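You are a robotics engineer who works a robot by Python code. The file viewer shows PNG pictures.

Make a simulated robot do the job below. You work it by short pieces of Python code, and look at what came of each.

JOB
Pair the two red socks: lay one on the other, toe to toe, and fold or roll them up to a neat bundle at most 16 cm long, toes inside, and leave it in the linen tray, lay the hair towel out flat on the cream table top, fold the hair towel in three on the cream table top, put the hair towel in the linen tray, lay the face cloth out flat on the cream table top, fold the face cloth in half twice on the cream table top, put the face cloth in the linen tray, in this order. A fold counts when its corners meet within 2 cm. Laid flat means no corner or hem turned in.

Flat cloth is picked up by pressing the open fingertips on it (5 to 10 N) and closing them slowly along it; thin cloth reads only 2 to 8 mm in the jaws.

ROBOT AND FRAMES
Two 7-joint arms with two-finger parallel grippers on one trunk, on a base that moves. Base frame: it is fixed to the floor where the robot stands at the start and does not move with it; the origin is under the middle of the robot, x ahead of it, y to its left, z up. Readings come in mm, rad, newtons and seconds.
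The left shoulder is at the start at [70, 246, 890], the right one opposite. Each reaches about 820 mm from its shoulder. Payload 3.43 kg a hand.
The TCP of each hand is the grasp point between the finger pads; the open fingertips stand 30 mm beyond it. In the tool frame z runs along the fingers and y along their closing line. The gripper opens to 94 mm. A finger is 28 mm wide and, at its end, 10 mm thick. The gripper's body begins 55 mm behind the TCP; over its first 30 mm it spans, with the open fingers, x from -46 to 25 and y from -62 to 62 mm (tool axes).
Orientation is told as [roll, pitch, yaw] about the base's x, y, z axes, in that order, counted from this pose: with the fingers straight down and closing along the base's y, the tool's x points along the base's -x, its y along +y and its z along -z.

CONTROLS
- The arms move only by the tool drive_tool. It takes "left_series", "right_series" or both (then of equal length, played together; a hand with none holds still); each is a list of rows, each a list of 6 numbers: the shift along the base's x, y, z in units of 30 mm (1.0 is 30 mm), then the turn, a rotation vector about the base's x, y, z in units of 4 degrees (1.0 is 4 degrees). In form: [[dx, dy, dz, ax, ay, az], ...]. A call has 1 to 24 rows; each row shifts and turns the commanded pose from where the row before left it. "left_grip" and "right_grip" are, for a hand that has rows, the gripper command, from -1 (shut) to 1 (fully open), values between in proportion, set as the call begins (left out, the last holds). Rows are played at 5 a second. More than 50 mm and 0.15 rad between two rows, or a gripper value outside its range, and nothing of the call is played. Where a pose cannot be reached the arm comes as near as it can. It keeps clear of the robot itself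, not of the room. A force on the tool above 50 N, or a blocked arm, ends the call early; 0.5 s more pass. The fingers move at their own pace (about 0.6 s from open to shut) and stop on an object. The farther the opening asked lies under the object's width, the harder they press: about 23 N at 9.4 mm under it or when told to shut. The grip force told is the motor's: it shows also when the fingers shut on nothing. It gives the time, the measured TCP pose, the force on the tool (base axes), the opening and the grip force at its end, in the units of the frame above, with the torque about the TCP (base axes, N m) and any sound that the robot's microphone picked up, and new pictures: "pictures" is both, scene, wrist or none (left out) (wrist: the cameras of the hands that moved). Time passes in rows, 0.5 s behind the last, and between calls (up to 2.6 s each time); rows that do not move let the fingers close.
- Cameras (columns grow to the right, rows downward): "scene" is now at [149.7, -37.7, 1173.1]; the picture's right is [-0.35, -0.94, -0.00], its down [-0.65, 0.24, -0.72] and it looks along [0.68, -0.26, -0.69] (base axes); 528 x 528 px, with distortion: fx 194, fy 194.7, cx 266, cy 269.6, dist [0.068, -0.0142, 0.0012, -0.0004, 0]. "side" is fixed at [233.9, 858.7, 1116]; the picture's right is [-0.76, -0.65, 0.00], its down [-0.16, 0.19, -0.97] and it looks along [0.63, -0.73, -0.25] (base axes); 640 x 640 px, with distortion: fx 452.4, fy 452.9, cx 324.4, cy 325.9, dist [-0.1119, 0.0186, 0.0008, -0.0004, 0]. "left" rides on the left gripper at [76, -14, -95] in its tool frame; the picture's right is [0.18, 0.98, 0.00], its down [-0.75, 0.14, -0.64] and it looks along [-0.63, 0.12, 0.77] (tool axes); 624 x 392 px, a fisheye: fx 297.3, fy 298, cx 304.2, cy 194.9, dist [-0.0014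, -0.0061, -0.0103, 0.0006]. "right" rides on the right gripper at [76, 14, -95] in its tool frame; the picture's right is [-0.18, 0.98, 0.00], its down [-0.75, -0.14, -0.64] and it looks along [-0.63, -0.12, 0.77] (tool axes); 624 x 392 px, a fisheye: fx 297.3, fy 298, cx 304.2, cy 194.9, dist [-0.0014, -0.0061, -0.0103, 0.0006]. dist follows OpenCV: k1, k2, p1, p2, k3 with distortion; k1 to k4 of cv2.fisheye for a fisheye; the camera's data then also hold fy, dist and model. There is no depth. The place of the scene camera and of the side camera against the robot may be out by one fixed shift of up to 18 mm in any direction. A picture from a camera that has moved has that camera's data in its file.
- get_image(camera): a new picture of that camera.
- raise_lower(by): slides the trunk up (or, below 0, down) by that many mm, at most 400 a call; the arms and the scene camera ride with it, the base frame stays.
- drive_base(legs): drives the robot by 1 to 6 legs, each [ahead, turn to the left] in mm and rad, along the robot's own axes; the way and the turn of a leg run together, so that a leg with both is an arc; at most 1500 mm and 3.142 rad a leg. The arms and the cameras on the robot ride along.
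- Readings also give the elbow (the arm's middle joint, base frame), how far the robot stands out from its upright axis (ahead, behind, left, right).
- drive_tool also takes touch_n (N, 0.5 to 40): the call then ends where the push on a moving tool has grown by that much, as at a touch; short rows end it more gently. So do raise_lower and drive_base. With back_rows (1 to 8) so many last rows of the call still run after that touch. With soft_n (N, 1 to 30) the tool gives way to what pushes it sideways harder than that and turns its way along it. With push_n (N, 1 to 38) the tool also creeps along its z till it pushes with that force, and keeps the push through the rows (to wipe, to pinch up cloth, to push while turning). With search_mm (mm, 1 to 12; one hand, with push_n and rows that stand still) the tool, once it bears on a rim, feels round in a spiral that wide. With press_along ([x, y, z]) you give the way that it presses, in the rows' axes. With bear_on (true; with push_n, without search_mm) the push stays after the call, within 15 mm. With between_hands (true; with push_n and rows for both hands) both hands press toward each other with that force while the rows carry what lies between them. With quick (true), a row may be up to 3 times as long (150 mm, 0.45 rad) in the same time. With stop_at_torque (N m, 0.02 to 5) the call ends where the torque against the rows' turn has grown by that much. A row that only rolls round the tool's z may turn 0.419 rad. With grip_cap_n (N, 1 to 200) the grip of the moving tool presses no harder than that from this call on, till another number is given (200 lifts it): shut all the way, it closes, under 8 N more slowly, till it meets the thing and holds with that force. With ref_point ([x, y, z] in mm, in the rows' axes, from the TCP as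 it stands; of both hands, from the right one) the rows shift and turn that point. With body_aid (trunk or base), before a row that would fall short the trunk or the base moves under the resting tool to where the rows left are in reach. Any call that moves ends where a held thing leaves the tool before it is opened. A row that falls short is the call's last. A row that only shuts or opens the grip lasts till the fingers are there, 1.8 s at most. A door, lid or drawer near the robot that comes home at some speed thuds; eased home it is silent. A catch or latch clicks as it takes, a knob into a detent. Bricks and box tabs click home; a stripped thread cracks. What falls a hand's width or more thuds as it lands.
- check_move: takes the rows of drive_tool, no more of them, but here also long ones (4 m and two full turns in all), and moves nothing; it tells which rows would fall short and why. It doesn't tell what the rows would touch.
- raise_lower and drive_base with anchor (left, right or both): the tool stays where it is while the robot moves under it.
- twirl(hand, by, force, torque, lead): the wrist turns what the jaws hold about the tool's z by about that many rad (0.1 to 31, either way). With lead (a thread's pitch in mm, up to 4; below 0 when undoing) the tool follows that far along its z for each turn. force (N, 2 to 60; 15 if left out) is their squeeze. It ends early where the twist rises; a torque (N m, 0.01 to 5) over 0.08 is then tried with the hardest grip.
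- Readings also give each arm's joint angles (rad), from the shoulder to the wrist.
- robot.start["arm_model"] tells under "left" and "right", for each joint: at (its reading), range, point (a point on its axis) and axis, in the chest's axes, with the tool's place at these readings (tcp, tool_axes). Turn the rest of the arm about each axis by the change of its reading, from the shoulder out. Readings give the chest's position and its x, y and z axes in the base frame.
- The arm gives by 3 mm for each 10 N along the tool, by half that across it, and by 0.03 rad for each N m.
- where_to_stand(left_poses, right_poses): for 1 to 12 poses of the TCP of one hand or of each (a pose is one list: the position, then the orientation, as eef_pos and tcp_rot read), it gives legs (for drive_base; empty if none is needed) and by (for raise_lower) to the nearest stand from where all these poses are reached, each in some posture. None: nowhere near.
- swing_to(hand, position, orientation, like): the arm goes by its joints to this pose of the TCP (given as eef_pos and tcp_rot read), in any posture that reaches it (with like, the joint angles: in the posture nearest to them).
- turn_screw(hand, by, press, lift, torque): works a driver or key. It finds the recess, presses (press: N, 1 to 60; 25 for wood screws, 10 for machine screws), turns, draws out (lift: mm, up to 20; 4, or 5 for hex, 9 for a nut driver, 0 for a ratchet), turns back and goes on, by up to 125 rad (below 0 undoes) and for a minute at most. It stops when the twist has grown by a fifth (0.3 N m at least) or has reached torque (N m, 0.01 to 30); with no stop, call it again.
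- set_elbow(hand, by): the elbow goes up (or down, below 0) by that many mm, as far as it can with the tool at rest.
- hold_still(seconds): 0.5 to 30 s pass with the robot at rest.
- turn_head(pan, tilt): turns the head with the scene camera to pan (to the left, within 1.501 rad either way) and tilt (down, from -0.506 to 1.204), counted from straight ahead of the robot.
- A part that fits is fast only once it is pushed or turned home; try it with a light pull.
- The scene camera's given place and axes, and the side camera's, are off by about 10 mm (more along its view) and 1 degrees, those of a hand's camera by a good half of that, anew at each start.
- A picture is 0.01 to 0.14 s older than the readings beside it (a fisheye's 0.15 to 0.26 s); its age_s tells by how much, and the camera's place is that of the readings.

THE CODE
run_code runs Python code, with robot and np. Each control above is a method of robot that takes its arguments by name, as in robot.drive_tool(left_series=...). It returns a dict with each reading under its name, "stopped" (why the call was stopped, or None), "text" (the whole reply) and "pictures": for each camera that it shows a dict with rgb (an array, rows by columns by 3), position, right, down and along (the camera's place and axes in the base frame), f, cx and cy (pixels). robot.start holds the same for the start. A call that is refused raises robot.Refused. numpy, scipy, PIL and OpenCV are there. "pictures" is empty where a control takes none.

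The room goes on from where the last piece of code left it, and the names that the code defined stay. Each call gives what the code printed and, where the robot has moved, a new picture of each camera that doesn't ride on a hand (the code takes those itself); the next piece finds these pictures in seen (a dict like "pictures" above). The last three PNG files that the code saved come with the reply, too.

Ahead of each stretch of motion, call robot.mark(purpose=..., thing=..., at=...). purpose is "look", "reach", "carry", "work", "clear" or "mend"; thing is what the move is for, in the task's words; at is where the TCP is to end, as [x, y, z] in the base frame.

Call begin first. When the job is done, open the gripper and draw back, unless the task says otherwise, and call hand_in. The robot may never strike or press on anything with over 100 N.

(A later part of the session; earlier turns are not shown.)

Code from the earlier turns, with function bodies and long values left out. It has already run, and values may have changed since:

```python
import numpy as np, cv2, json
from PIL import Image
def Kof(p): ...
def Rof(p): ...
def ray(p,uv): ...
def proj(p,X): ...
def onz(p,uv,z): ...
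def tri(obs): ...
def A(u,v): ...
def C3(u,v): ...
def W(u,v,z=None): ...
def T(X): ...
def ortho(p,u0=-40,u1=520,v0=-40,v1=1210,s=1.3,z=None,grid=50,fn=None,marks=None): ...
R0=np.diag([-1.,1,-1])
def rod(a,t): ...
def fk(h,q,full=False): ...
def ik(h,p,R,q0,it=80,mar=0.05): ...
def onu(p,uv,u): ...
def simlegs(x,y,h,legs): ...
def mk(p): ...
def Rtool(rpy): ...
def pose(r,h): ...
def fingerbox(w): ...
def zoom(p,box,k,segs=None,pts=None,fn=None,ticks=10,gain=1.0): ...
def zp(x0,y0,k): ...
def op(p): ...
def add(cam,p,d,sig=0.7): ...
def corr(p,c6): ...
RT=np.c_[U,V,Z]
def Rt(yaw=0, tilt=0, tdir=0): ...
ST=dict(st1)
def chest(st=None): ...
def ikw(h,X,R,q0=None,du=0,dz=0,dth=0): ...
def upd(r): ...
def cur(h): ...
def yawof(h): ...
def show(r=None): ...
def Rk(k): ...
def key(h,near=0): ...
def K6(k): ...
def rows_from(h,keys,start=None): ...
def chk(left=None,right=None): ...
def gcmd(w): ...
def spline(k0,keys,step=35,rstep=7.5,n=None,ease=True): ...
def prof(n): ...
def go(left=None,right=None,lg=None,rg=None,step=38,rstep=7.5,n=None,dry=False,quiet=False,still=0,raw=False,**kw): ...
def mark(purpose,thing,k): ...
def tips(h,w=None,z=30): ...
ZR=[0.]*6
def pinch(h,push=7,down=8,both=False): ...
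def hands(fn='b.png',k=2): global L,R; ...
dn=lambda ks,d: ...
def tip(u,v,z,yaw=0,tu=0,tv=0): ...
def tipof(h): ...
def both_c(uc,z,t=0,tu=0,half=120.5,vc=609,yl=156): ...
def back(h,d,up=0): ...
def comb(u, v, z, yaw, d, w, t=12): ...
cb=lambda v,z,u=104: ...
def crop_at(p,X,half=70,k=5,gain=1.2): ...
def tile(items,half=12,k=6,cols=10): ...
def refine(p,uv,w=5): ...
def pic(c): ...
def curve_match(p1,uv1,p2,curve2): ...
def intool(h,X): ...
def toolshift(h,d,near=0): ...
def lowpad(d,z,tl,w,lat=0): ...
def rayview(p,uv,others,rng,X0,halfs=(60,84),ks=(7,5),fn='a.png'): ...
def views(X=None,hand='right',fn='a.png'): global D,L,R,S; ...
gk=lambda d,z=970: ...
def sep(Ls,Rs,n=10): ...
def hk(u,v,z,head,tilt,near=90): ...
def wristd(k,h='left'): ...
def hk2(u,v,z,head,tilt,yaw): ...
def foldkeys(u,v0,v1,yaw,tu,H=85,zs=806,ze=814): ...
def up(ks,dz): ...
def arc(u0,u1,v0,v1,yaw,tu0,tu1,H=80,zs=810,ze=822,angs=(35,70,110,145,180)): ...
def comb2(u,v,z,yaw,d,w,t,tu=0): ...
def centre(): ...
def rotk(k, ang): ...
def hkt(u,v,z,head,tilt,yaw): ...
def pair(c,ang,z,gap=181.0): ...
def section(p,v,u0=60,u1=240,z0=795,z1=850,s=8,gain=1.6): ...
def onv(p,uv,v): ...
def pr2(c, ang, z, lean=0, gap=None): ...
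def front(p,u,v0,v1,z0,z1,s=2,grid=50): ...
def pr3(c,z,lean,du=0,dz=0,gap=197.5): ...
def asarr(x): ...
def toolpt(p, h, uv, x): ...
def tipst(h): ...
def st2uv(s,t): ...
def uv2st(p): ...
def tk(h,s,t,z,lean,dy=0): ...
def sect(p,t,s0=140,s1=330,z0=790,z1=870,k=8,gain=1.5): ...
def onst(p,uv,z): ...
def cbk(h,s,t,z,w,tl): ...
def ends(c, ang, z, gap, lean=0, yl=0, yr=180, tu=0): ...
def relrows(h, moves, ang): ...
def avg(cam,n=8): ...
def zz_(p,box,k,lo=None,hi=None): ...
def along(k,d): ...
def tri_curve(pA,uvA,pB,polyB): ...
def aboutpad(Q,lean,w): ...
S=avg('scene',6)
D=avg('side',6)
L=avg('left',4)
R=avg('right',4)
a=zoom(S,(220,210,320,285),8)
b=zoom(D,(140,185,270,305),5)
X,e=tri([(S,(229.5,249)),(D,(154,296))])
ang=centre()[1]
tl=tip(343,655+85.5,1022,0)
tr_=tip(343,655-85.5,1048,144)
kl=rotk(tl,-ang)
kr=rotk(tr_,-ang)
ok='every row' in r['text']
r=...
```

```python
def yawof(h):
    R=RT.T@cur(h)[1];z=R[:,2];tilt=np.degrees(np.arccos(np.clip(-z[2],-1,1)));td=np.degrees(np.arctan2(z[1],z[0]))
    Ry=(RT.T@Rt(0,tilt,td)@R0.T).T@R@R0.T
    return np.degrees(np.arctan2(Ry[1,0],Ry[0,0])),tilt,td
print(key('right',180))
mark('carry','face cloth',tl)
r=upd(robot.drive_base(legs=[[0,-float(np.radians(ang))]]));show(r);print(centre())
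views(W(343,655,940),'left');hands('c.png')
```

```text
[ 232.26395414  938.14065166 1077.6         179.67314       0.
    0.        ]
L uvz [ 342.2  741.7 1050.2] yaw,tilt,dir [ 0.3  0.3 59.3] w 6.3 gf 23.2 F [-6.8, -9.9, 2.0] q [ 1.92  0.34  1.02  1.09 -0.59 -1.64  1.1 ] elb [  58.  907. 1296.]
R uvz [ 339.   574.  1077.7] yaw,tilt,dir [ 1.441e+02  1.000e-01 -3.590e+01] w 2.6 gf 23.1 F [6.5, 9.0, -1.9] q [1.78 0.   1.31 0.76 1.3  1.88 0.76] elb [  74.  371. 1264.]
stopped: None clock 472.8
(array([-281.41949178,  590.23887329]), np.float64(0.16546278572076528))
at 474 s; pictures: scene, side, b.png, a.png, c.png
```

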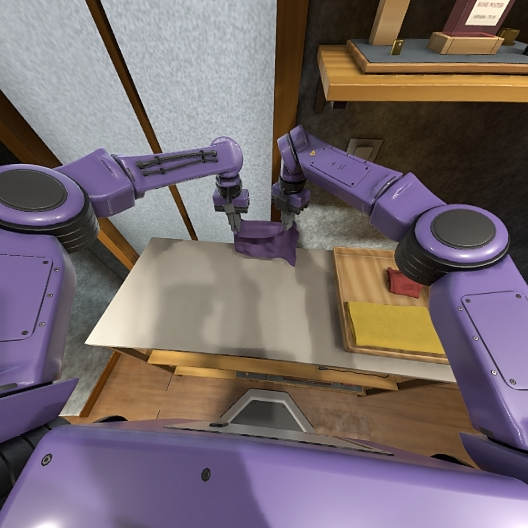

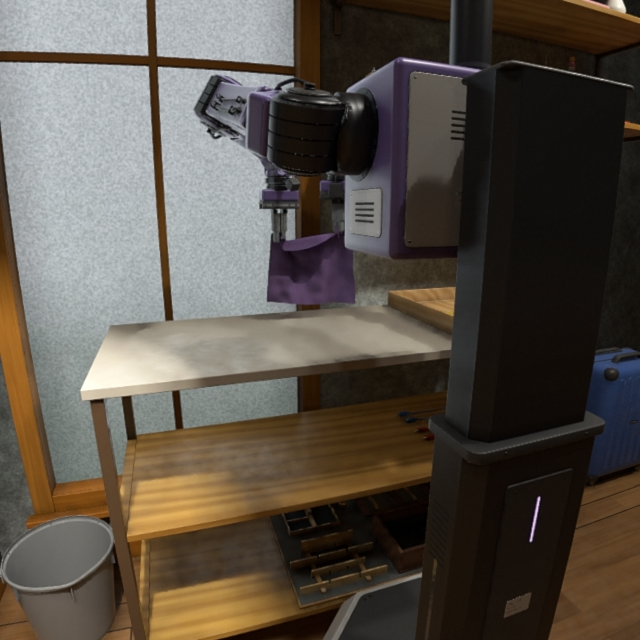

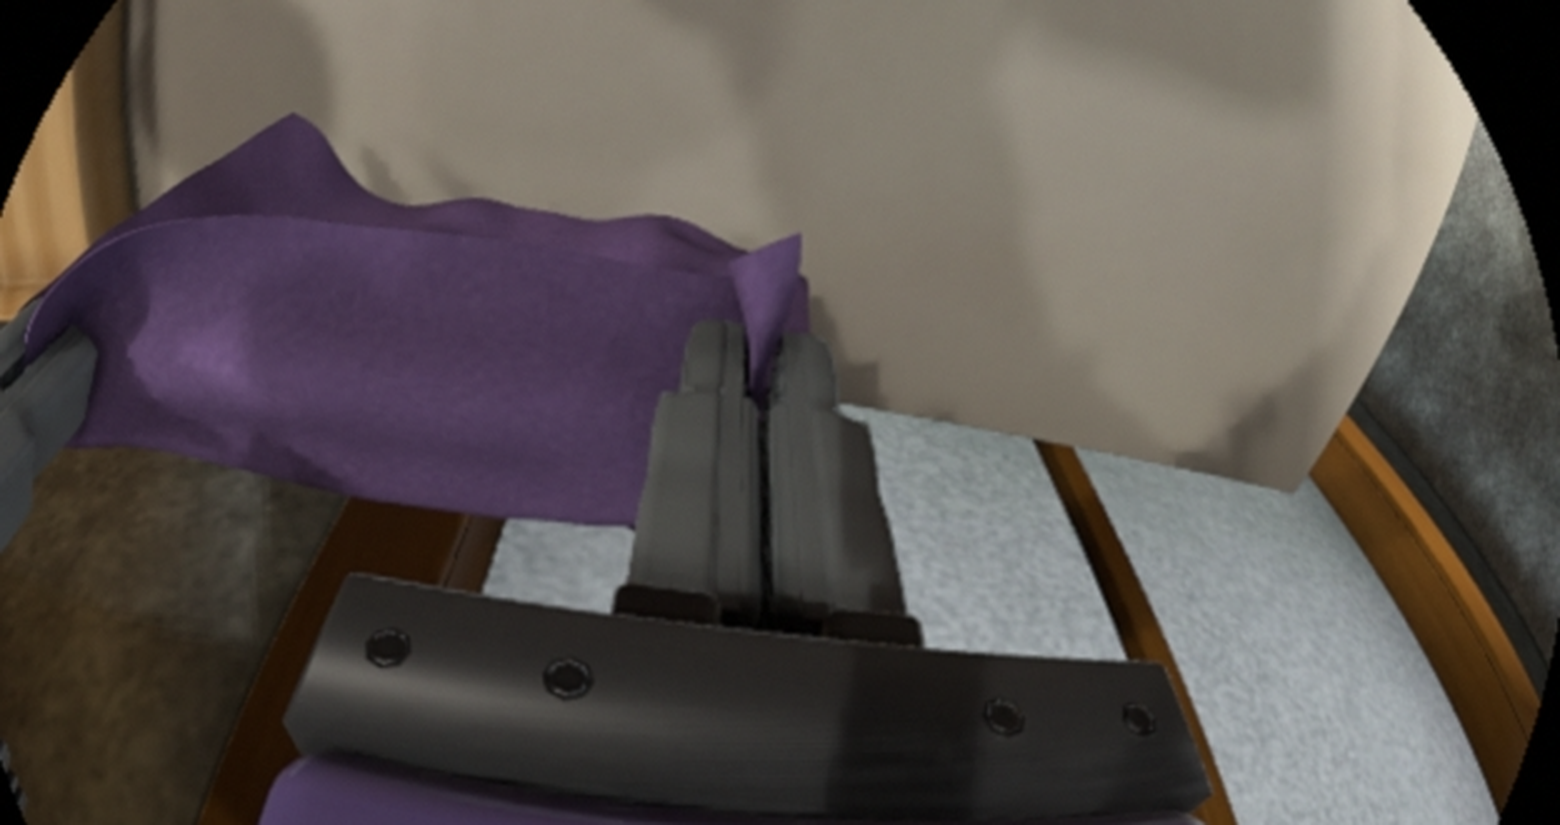

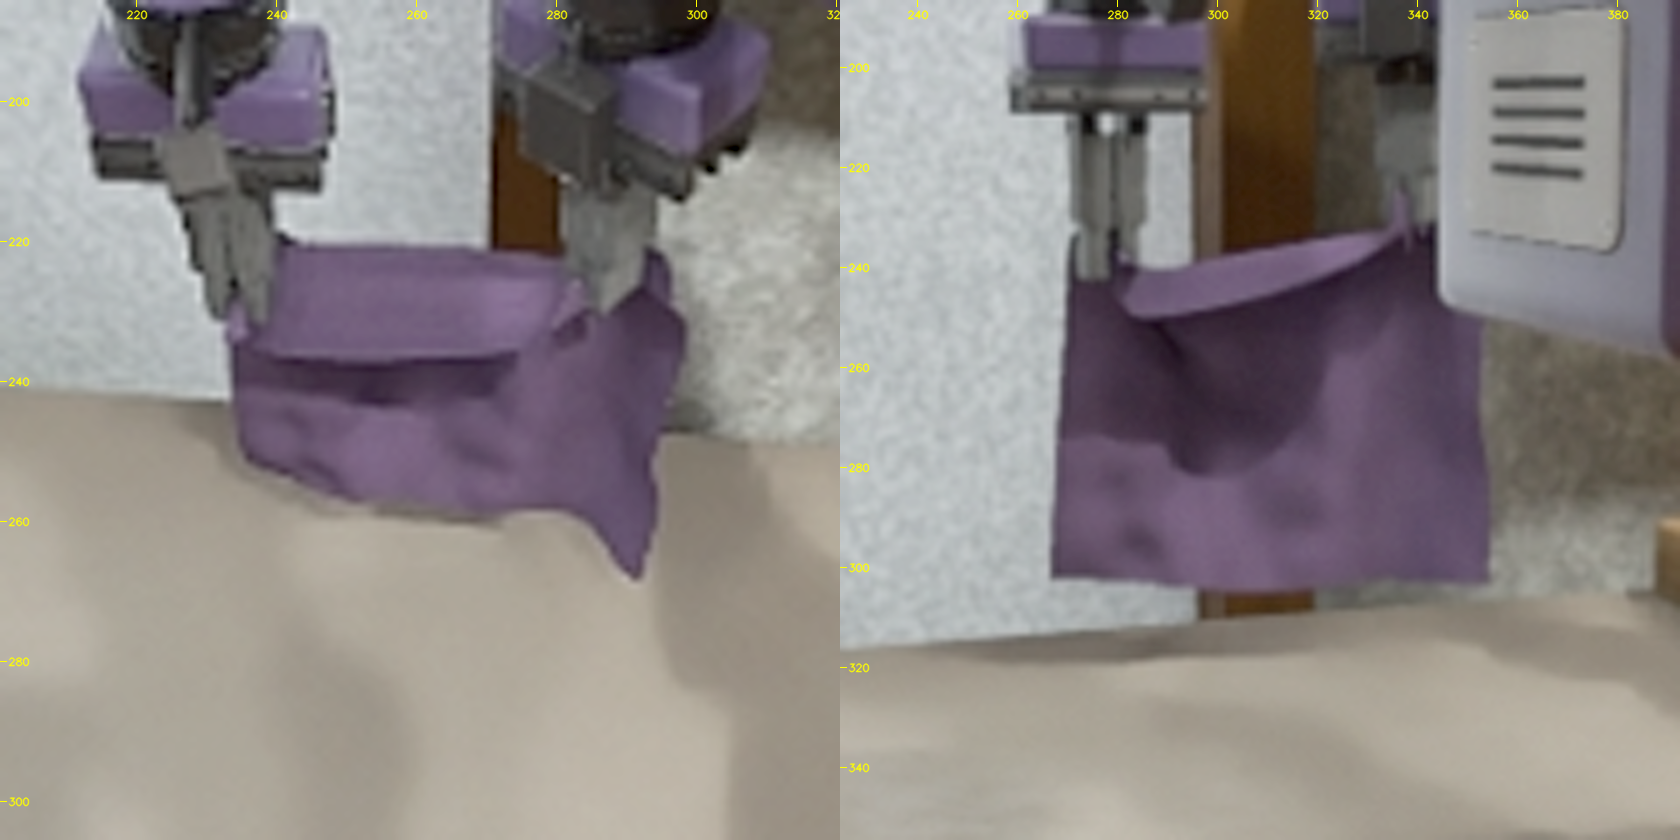

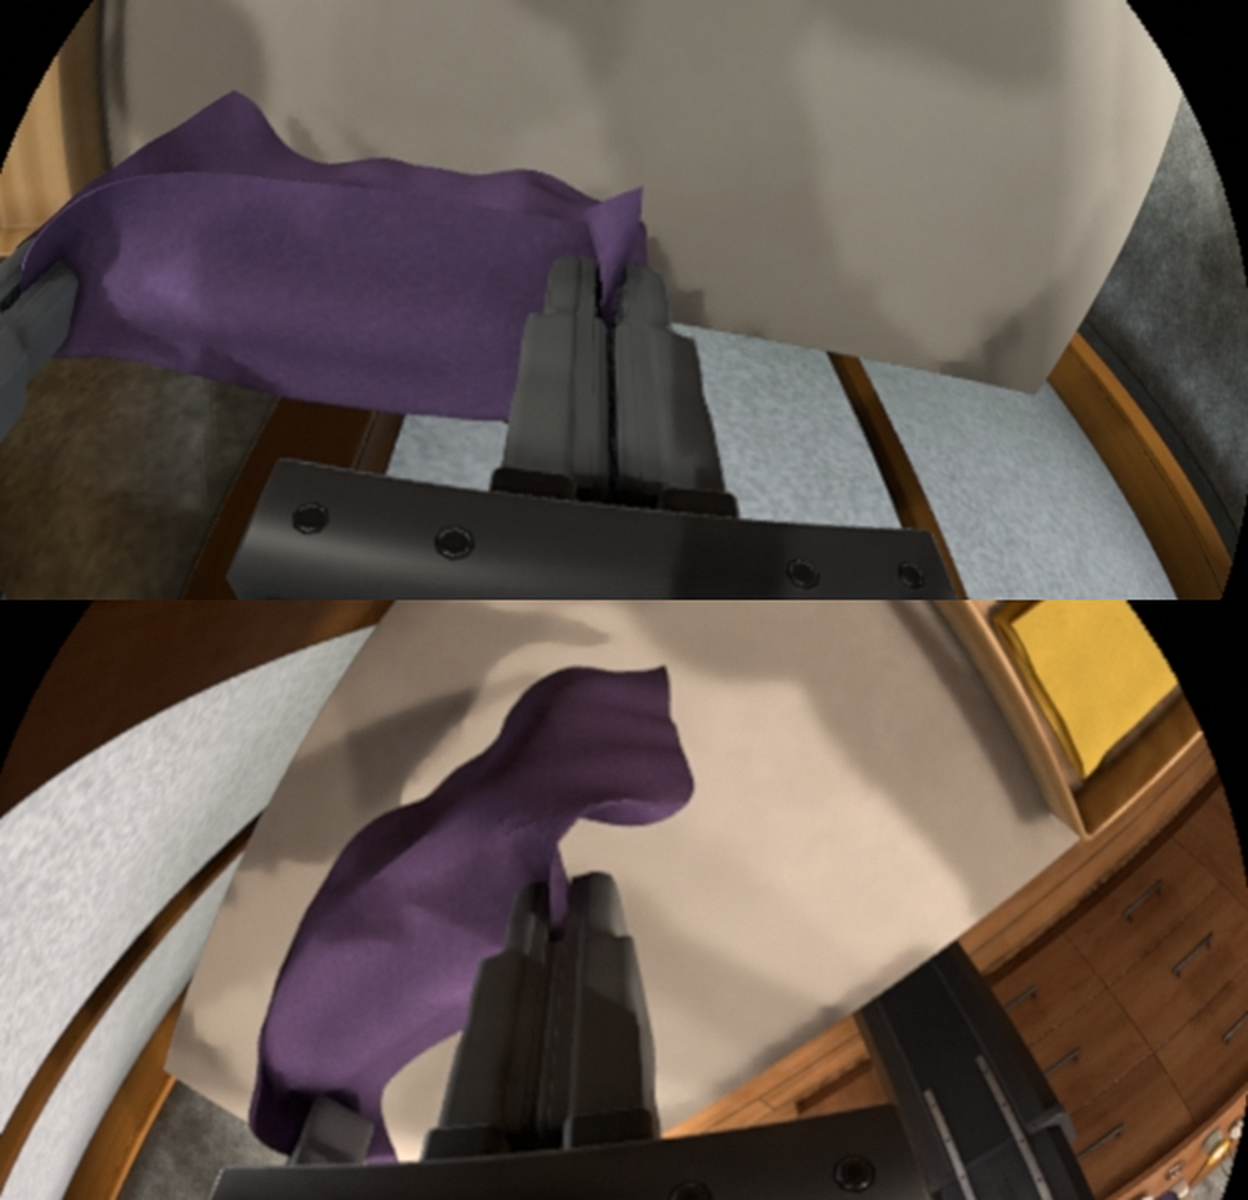

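```python
X,e=tri([(S,(291.5,268)),(D,(354.5,302.5))]);print('BR',T(X).round(0),e)
X,e=tri([(S,(235,250)),(D,(267,301.5))]);print('BL',T(X).round(0),e)
kl=[tip(334,740,985,0),tip(296,740,946,1),tip(230,740,892,2),tip(168,740,845,4),tip(112,740,812,5)]
kr=[tip(329,576,1009,144),tip(288,576,964,144),tip(216,575,900,143),tip(150,575,847,141),tip(92,575,812,140)]
# the line between the grips turns clockwise seen from above (left end farther back)
for k_,y_ in zip(kl,(0,-1,-3,-5,-6)): k_[3]=y_
print([round(float(np.linalg.norm(a[:3]-b[:3])),1) for a,b in zip(kl,kr)])
r=go(left=kl,right=kr,dry=True,step=22);ok='every row' in r['text']
if ok:
    mark('carry','face cloth',kl[-1]);r=go(left=kl,right=kr,step=22)
    views(W(200,655,820),'left');hands('c.png')
```

```text
BR [323. 533. 849.] [0.6426721411695862, 0.9145879371030166]
BL [387. 770. 856.] [0.8591829351963695, 1.2742095112686802]
[165.8, 165.2, 165.8, 166.0, 166.2]
18 rows: every row is in reach
L uvz [110.7 738.8 843.8] yaw,tilt,dir [ -6.2   0.3 -69.6] w 6.2 gf 22.8 F [-1.6, -2.7, -0.6] q [ 1.84  0.58  0.71  2.03 -1.41 -0.98  1.54] elb [  35.  979. 1259.]
R uvz [ 93.8 573.1 842.2] yaw,tilt,dir [140.1   0.5  64.2] w 2.3 gf 22.7 F [1.9, 1.8, 0.0] q [1.42 0.37 1.19 1.86 0.89 1.42 1.86] elb [  64.  263. 1159.]
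stopped: None clock 478.4
left joints allow a turn about the tool's z of: [4.538, -3.142]
right joints allow a turn about the tool's z of: [2.618, -5.061]
at 479 s; pictures: scene, side, b.png, a.png, c.png
```

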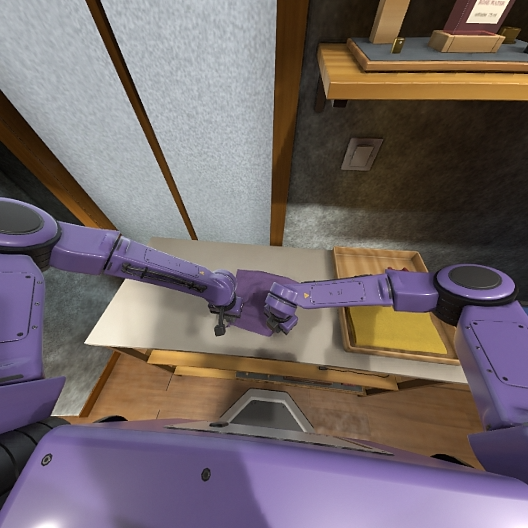

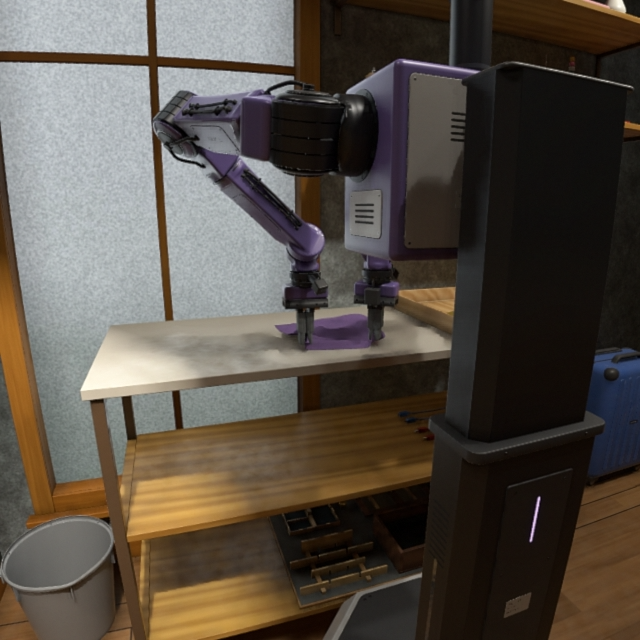

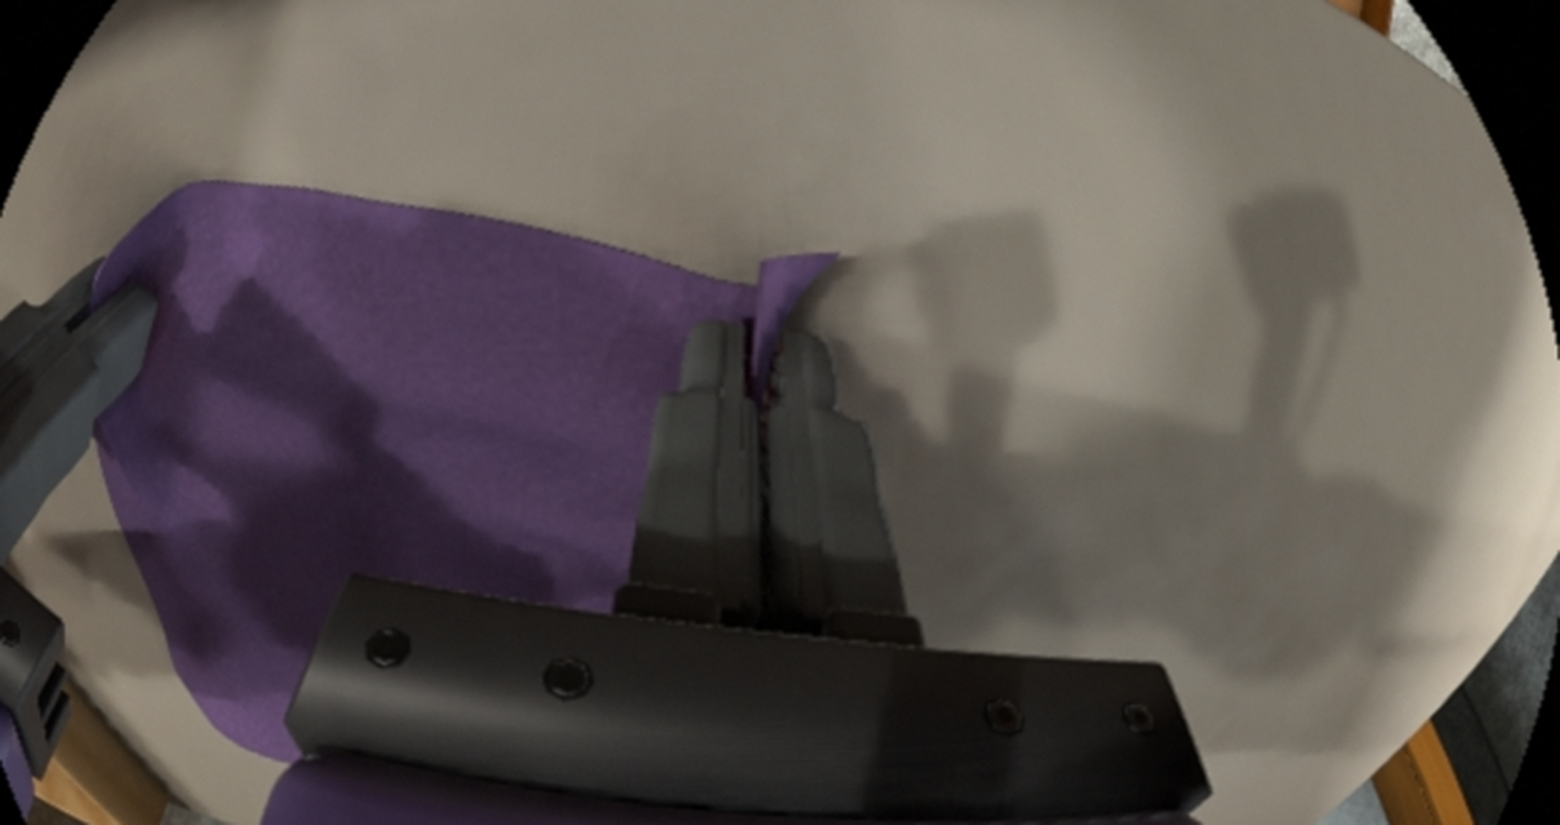

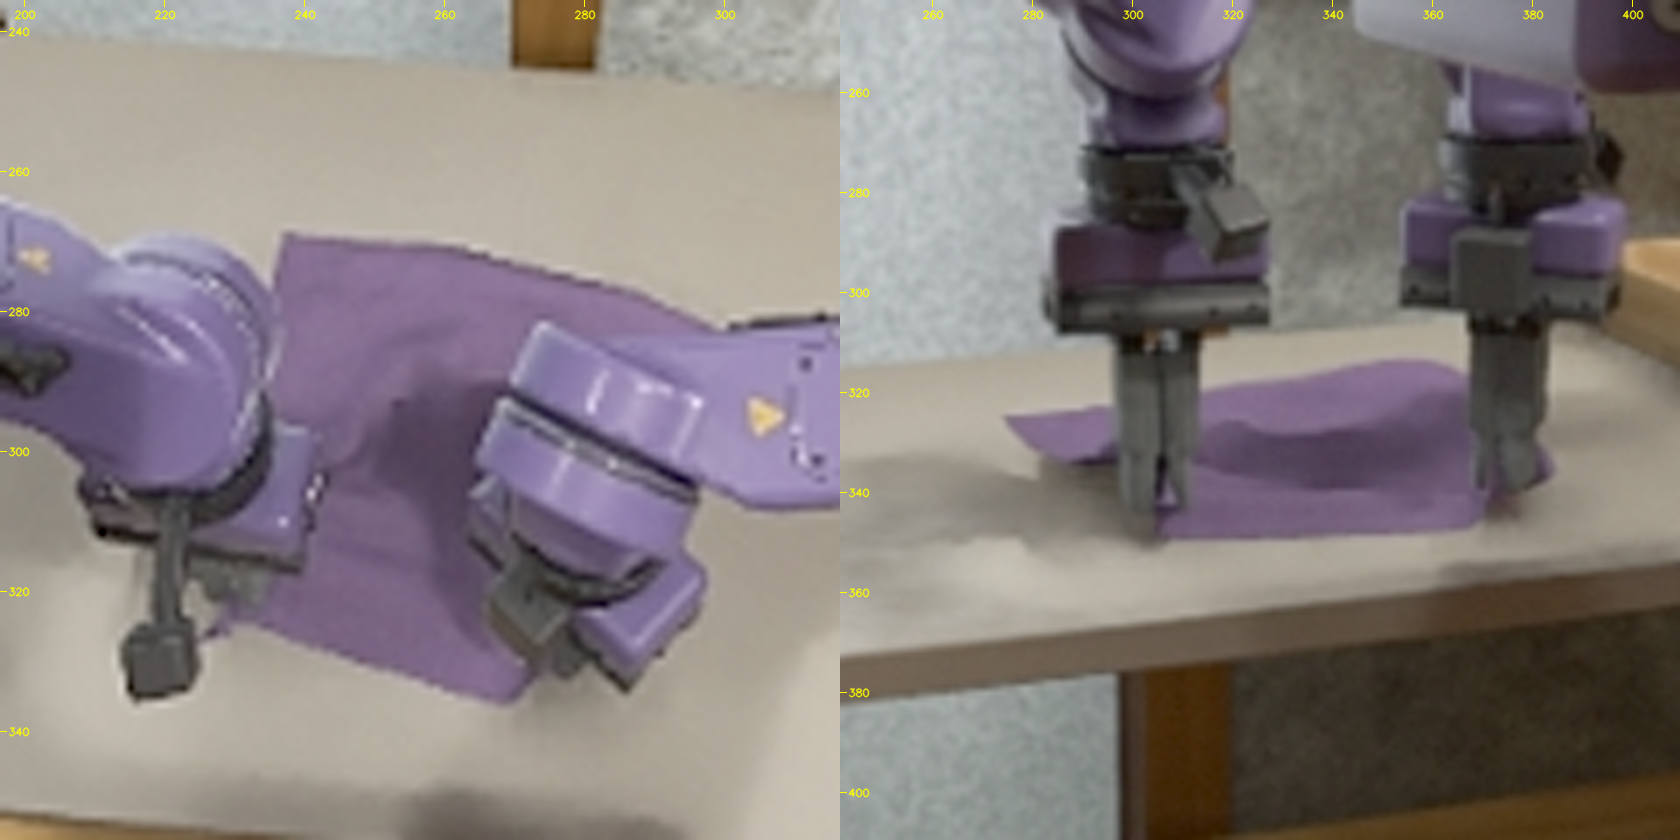

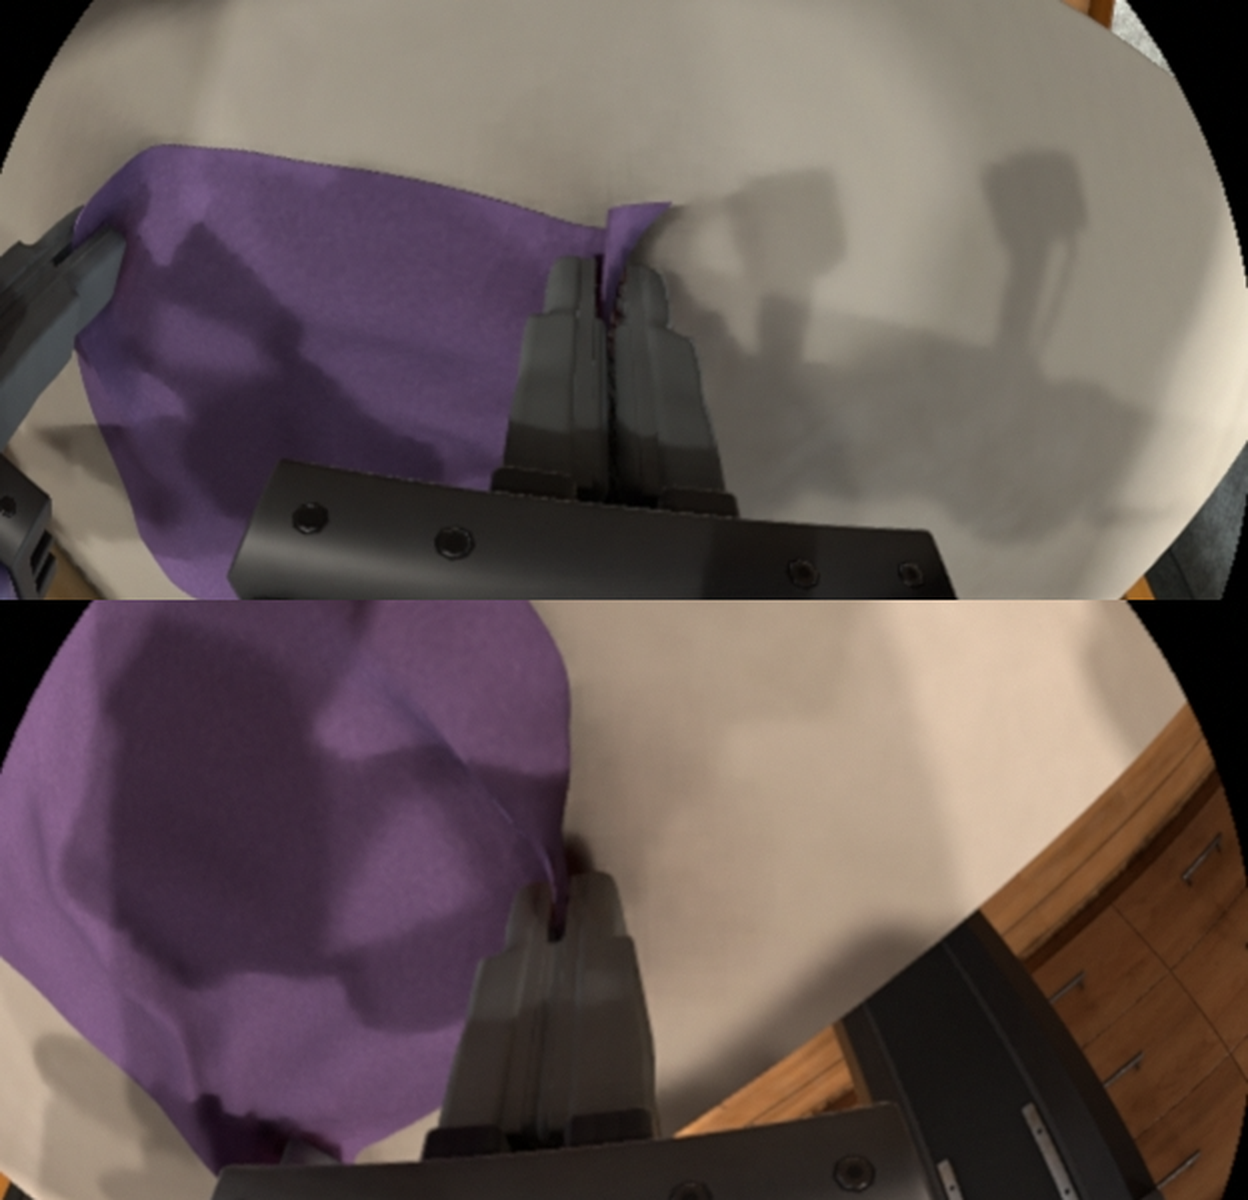

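```python
def av8(cam,n=6):
    p=avg(cam,n);p['rgb']=p['rgb'].clip(0,255).astype(np.uint8);return p
S=av8('scene');D=av8('side');L=av8('left');R=av8('right')
Image.fromarray(np.vstack([zoom(D,(265,295,395,360),11,gain=1.3),zoom(S,(200,260,330,345),11,gain=1.3)])).save('a.png')
Image.fromarray(np.hstack([zoom(L,(0,50,130,230),6,gain=1.5),zoom(R,(200,60,330,240),6,gain=1.5)])).save('b.png')
Image.fromarray(np.hstack([ortho(L,20,380,480,820,2.2,803),ortho(R,20,380,480,820,2.2,803)])).save('c.png')
```

```text
at 479 s; pictures: a.png, b.png, c.png
```

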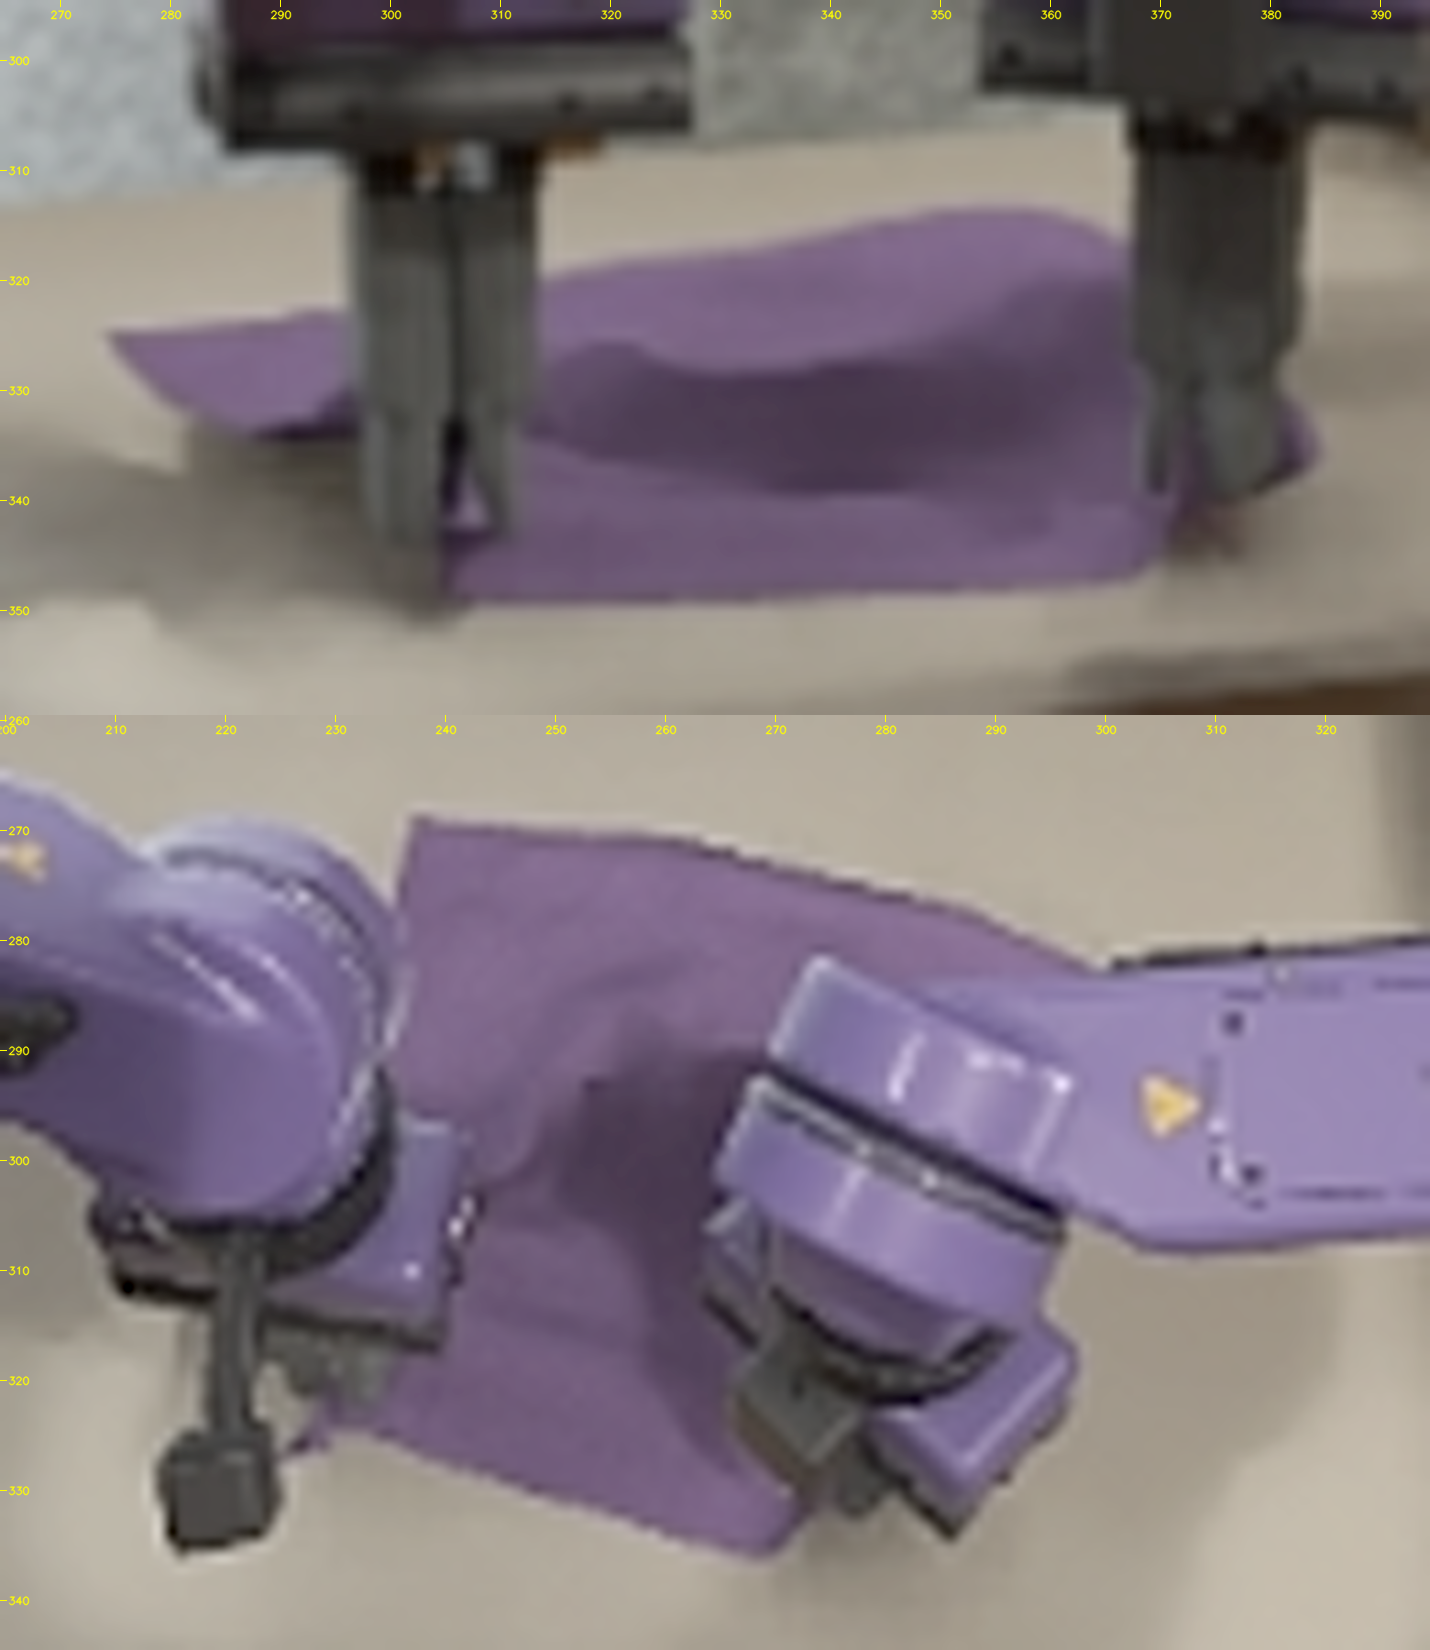

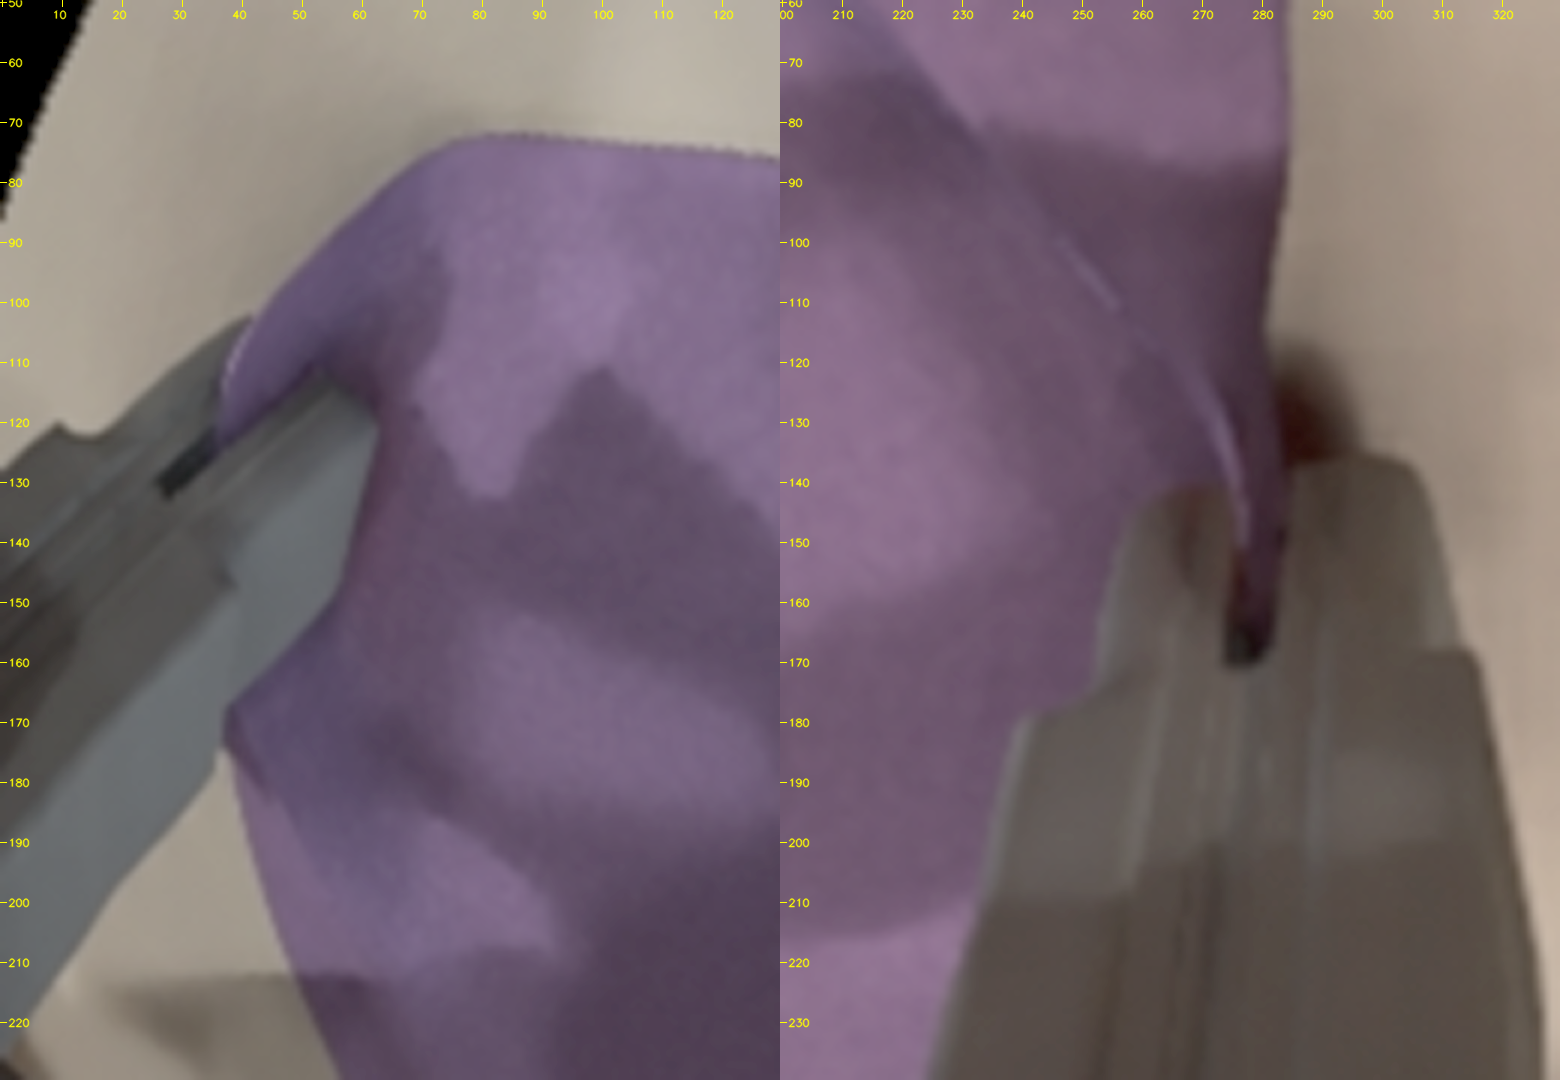

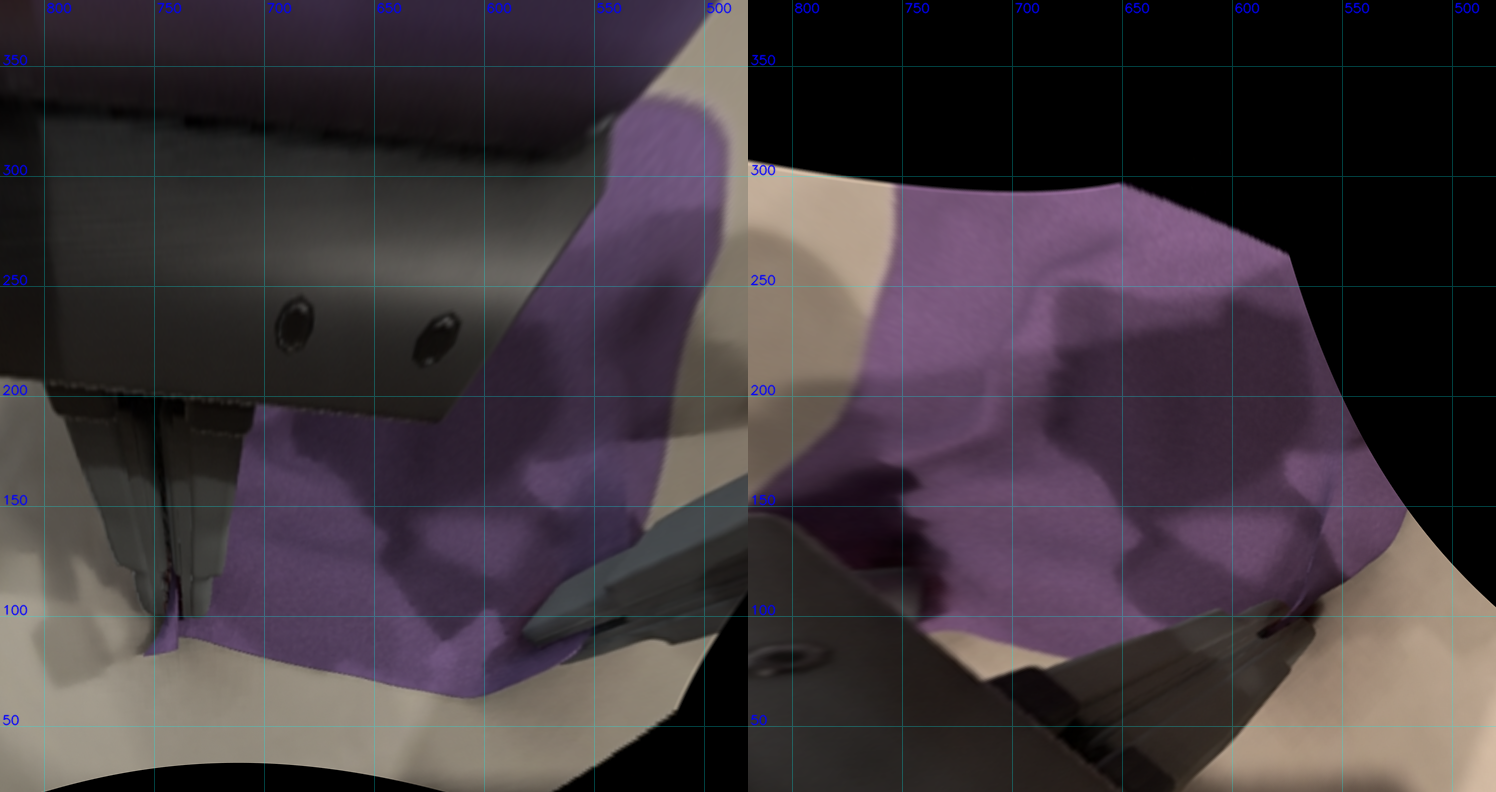

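```python
k0l=key('left');k0r=key('right',140)
kl=[k0l+[-1,5,4,0,0,0],k0l+[0,22,35,-8,0,0],np.array([165,835,945,-70,0,0.])]
kr=[k0r+[-4,-4,4,0,0,0],k0r+[-8,-20,35,-6,0,0],np.array([160,465,945,105,0,0.])]
r=go(left=kl,right=kr,dry=True,step=26);ok='every row' in r['text']
if ok:
    mark('clear','face cloth',kl[-1])
    upd(robot.drive_tool(left_series=[ZR],right_series=[ZR],left_grip=gcmd(46),right_grip=gcmd(46)))
    r=go(left=kl,right=kr,step=26)
    S=av8('scene');D=av8('side');L=av8('left');R=av8('right')
    Image.fromarray(np.vstack([zoom(D,(265,295,395,360),10,gain=1.3),zoom(S,(200,255,330,350),10,gain=1.3)])).save('a.png')
    Image.fromarray(np.vstack([L['rgb'],R['rgb']])).resize((1248,1568),Image.LANCZOS).save('b.png')
    Image.fromarray(np.hstack([ortho(L,20,380,470,820,2.2,803),ortho(R,20,380,470,820,2.2,803)])).save('c.png')
```

```text
12 rows: every row is in reach
L uvz [165.6 835.2 944.7] yaw,tilt,dir [-69.7   0.2  54. ] w 46.0 gf 0.0 F [0.0, -0.8, 0.1] q [ 2.03  0.95  0.81  2.   -1.11 -1.32  0.08] elb [ -40. 1056. 1278.]
R uvz [159.8 465.3 944.2] yaw,tilt,dir [ 1.049e+02  1.000e-01 -1.651e+02] w 45.7 gf 0.1 F [-0.4, -0.6, -0.2] q [1.6  0.74 1.31 1.95 1.02 1.6  2.06] elb [  25.  168. 1210.]
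stopped: None clock 482.4
left joints allow a turn about the tool's z of: [3.142, -4.538]
right joints allow a turn about the tool's z of: [2.094, -5.061]
at 482 s; pictures: scene, side, a.png, b.png, c.png
```

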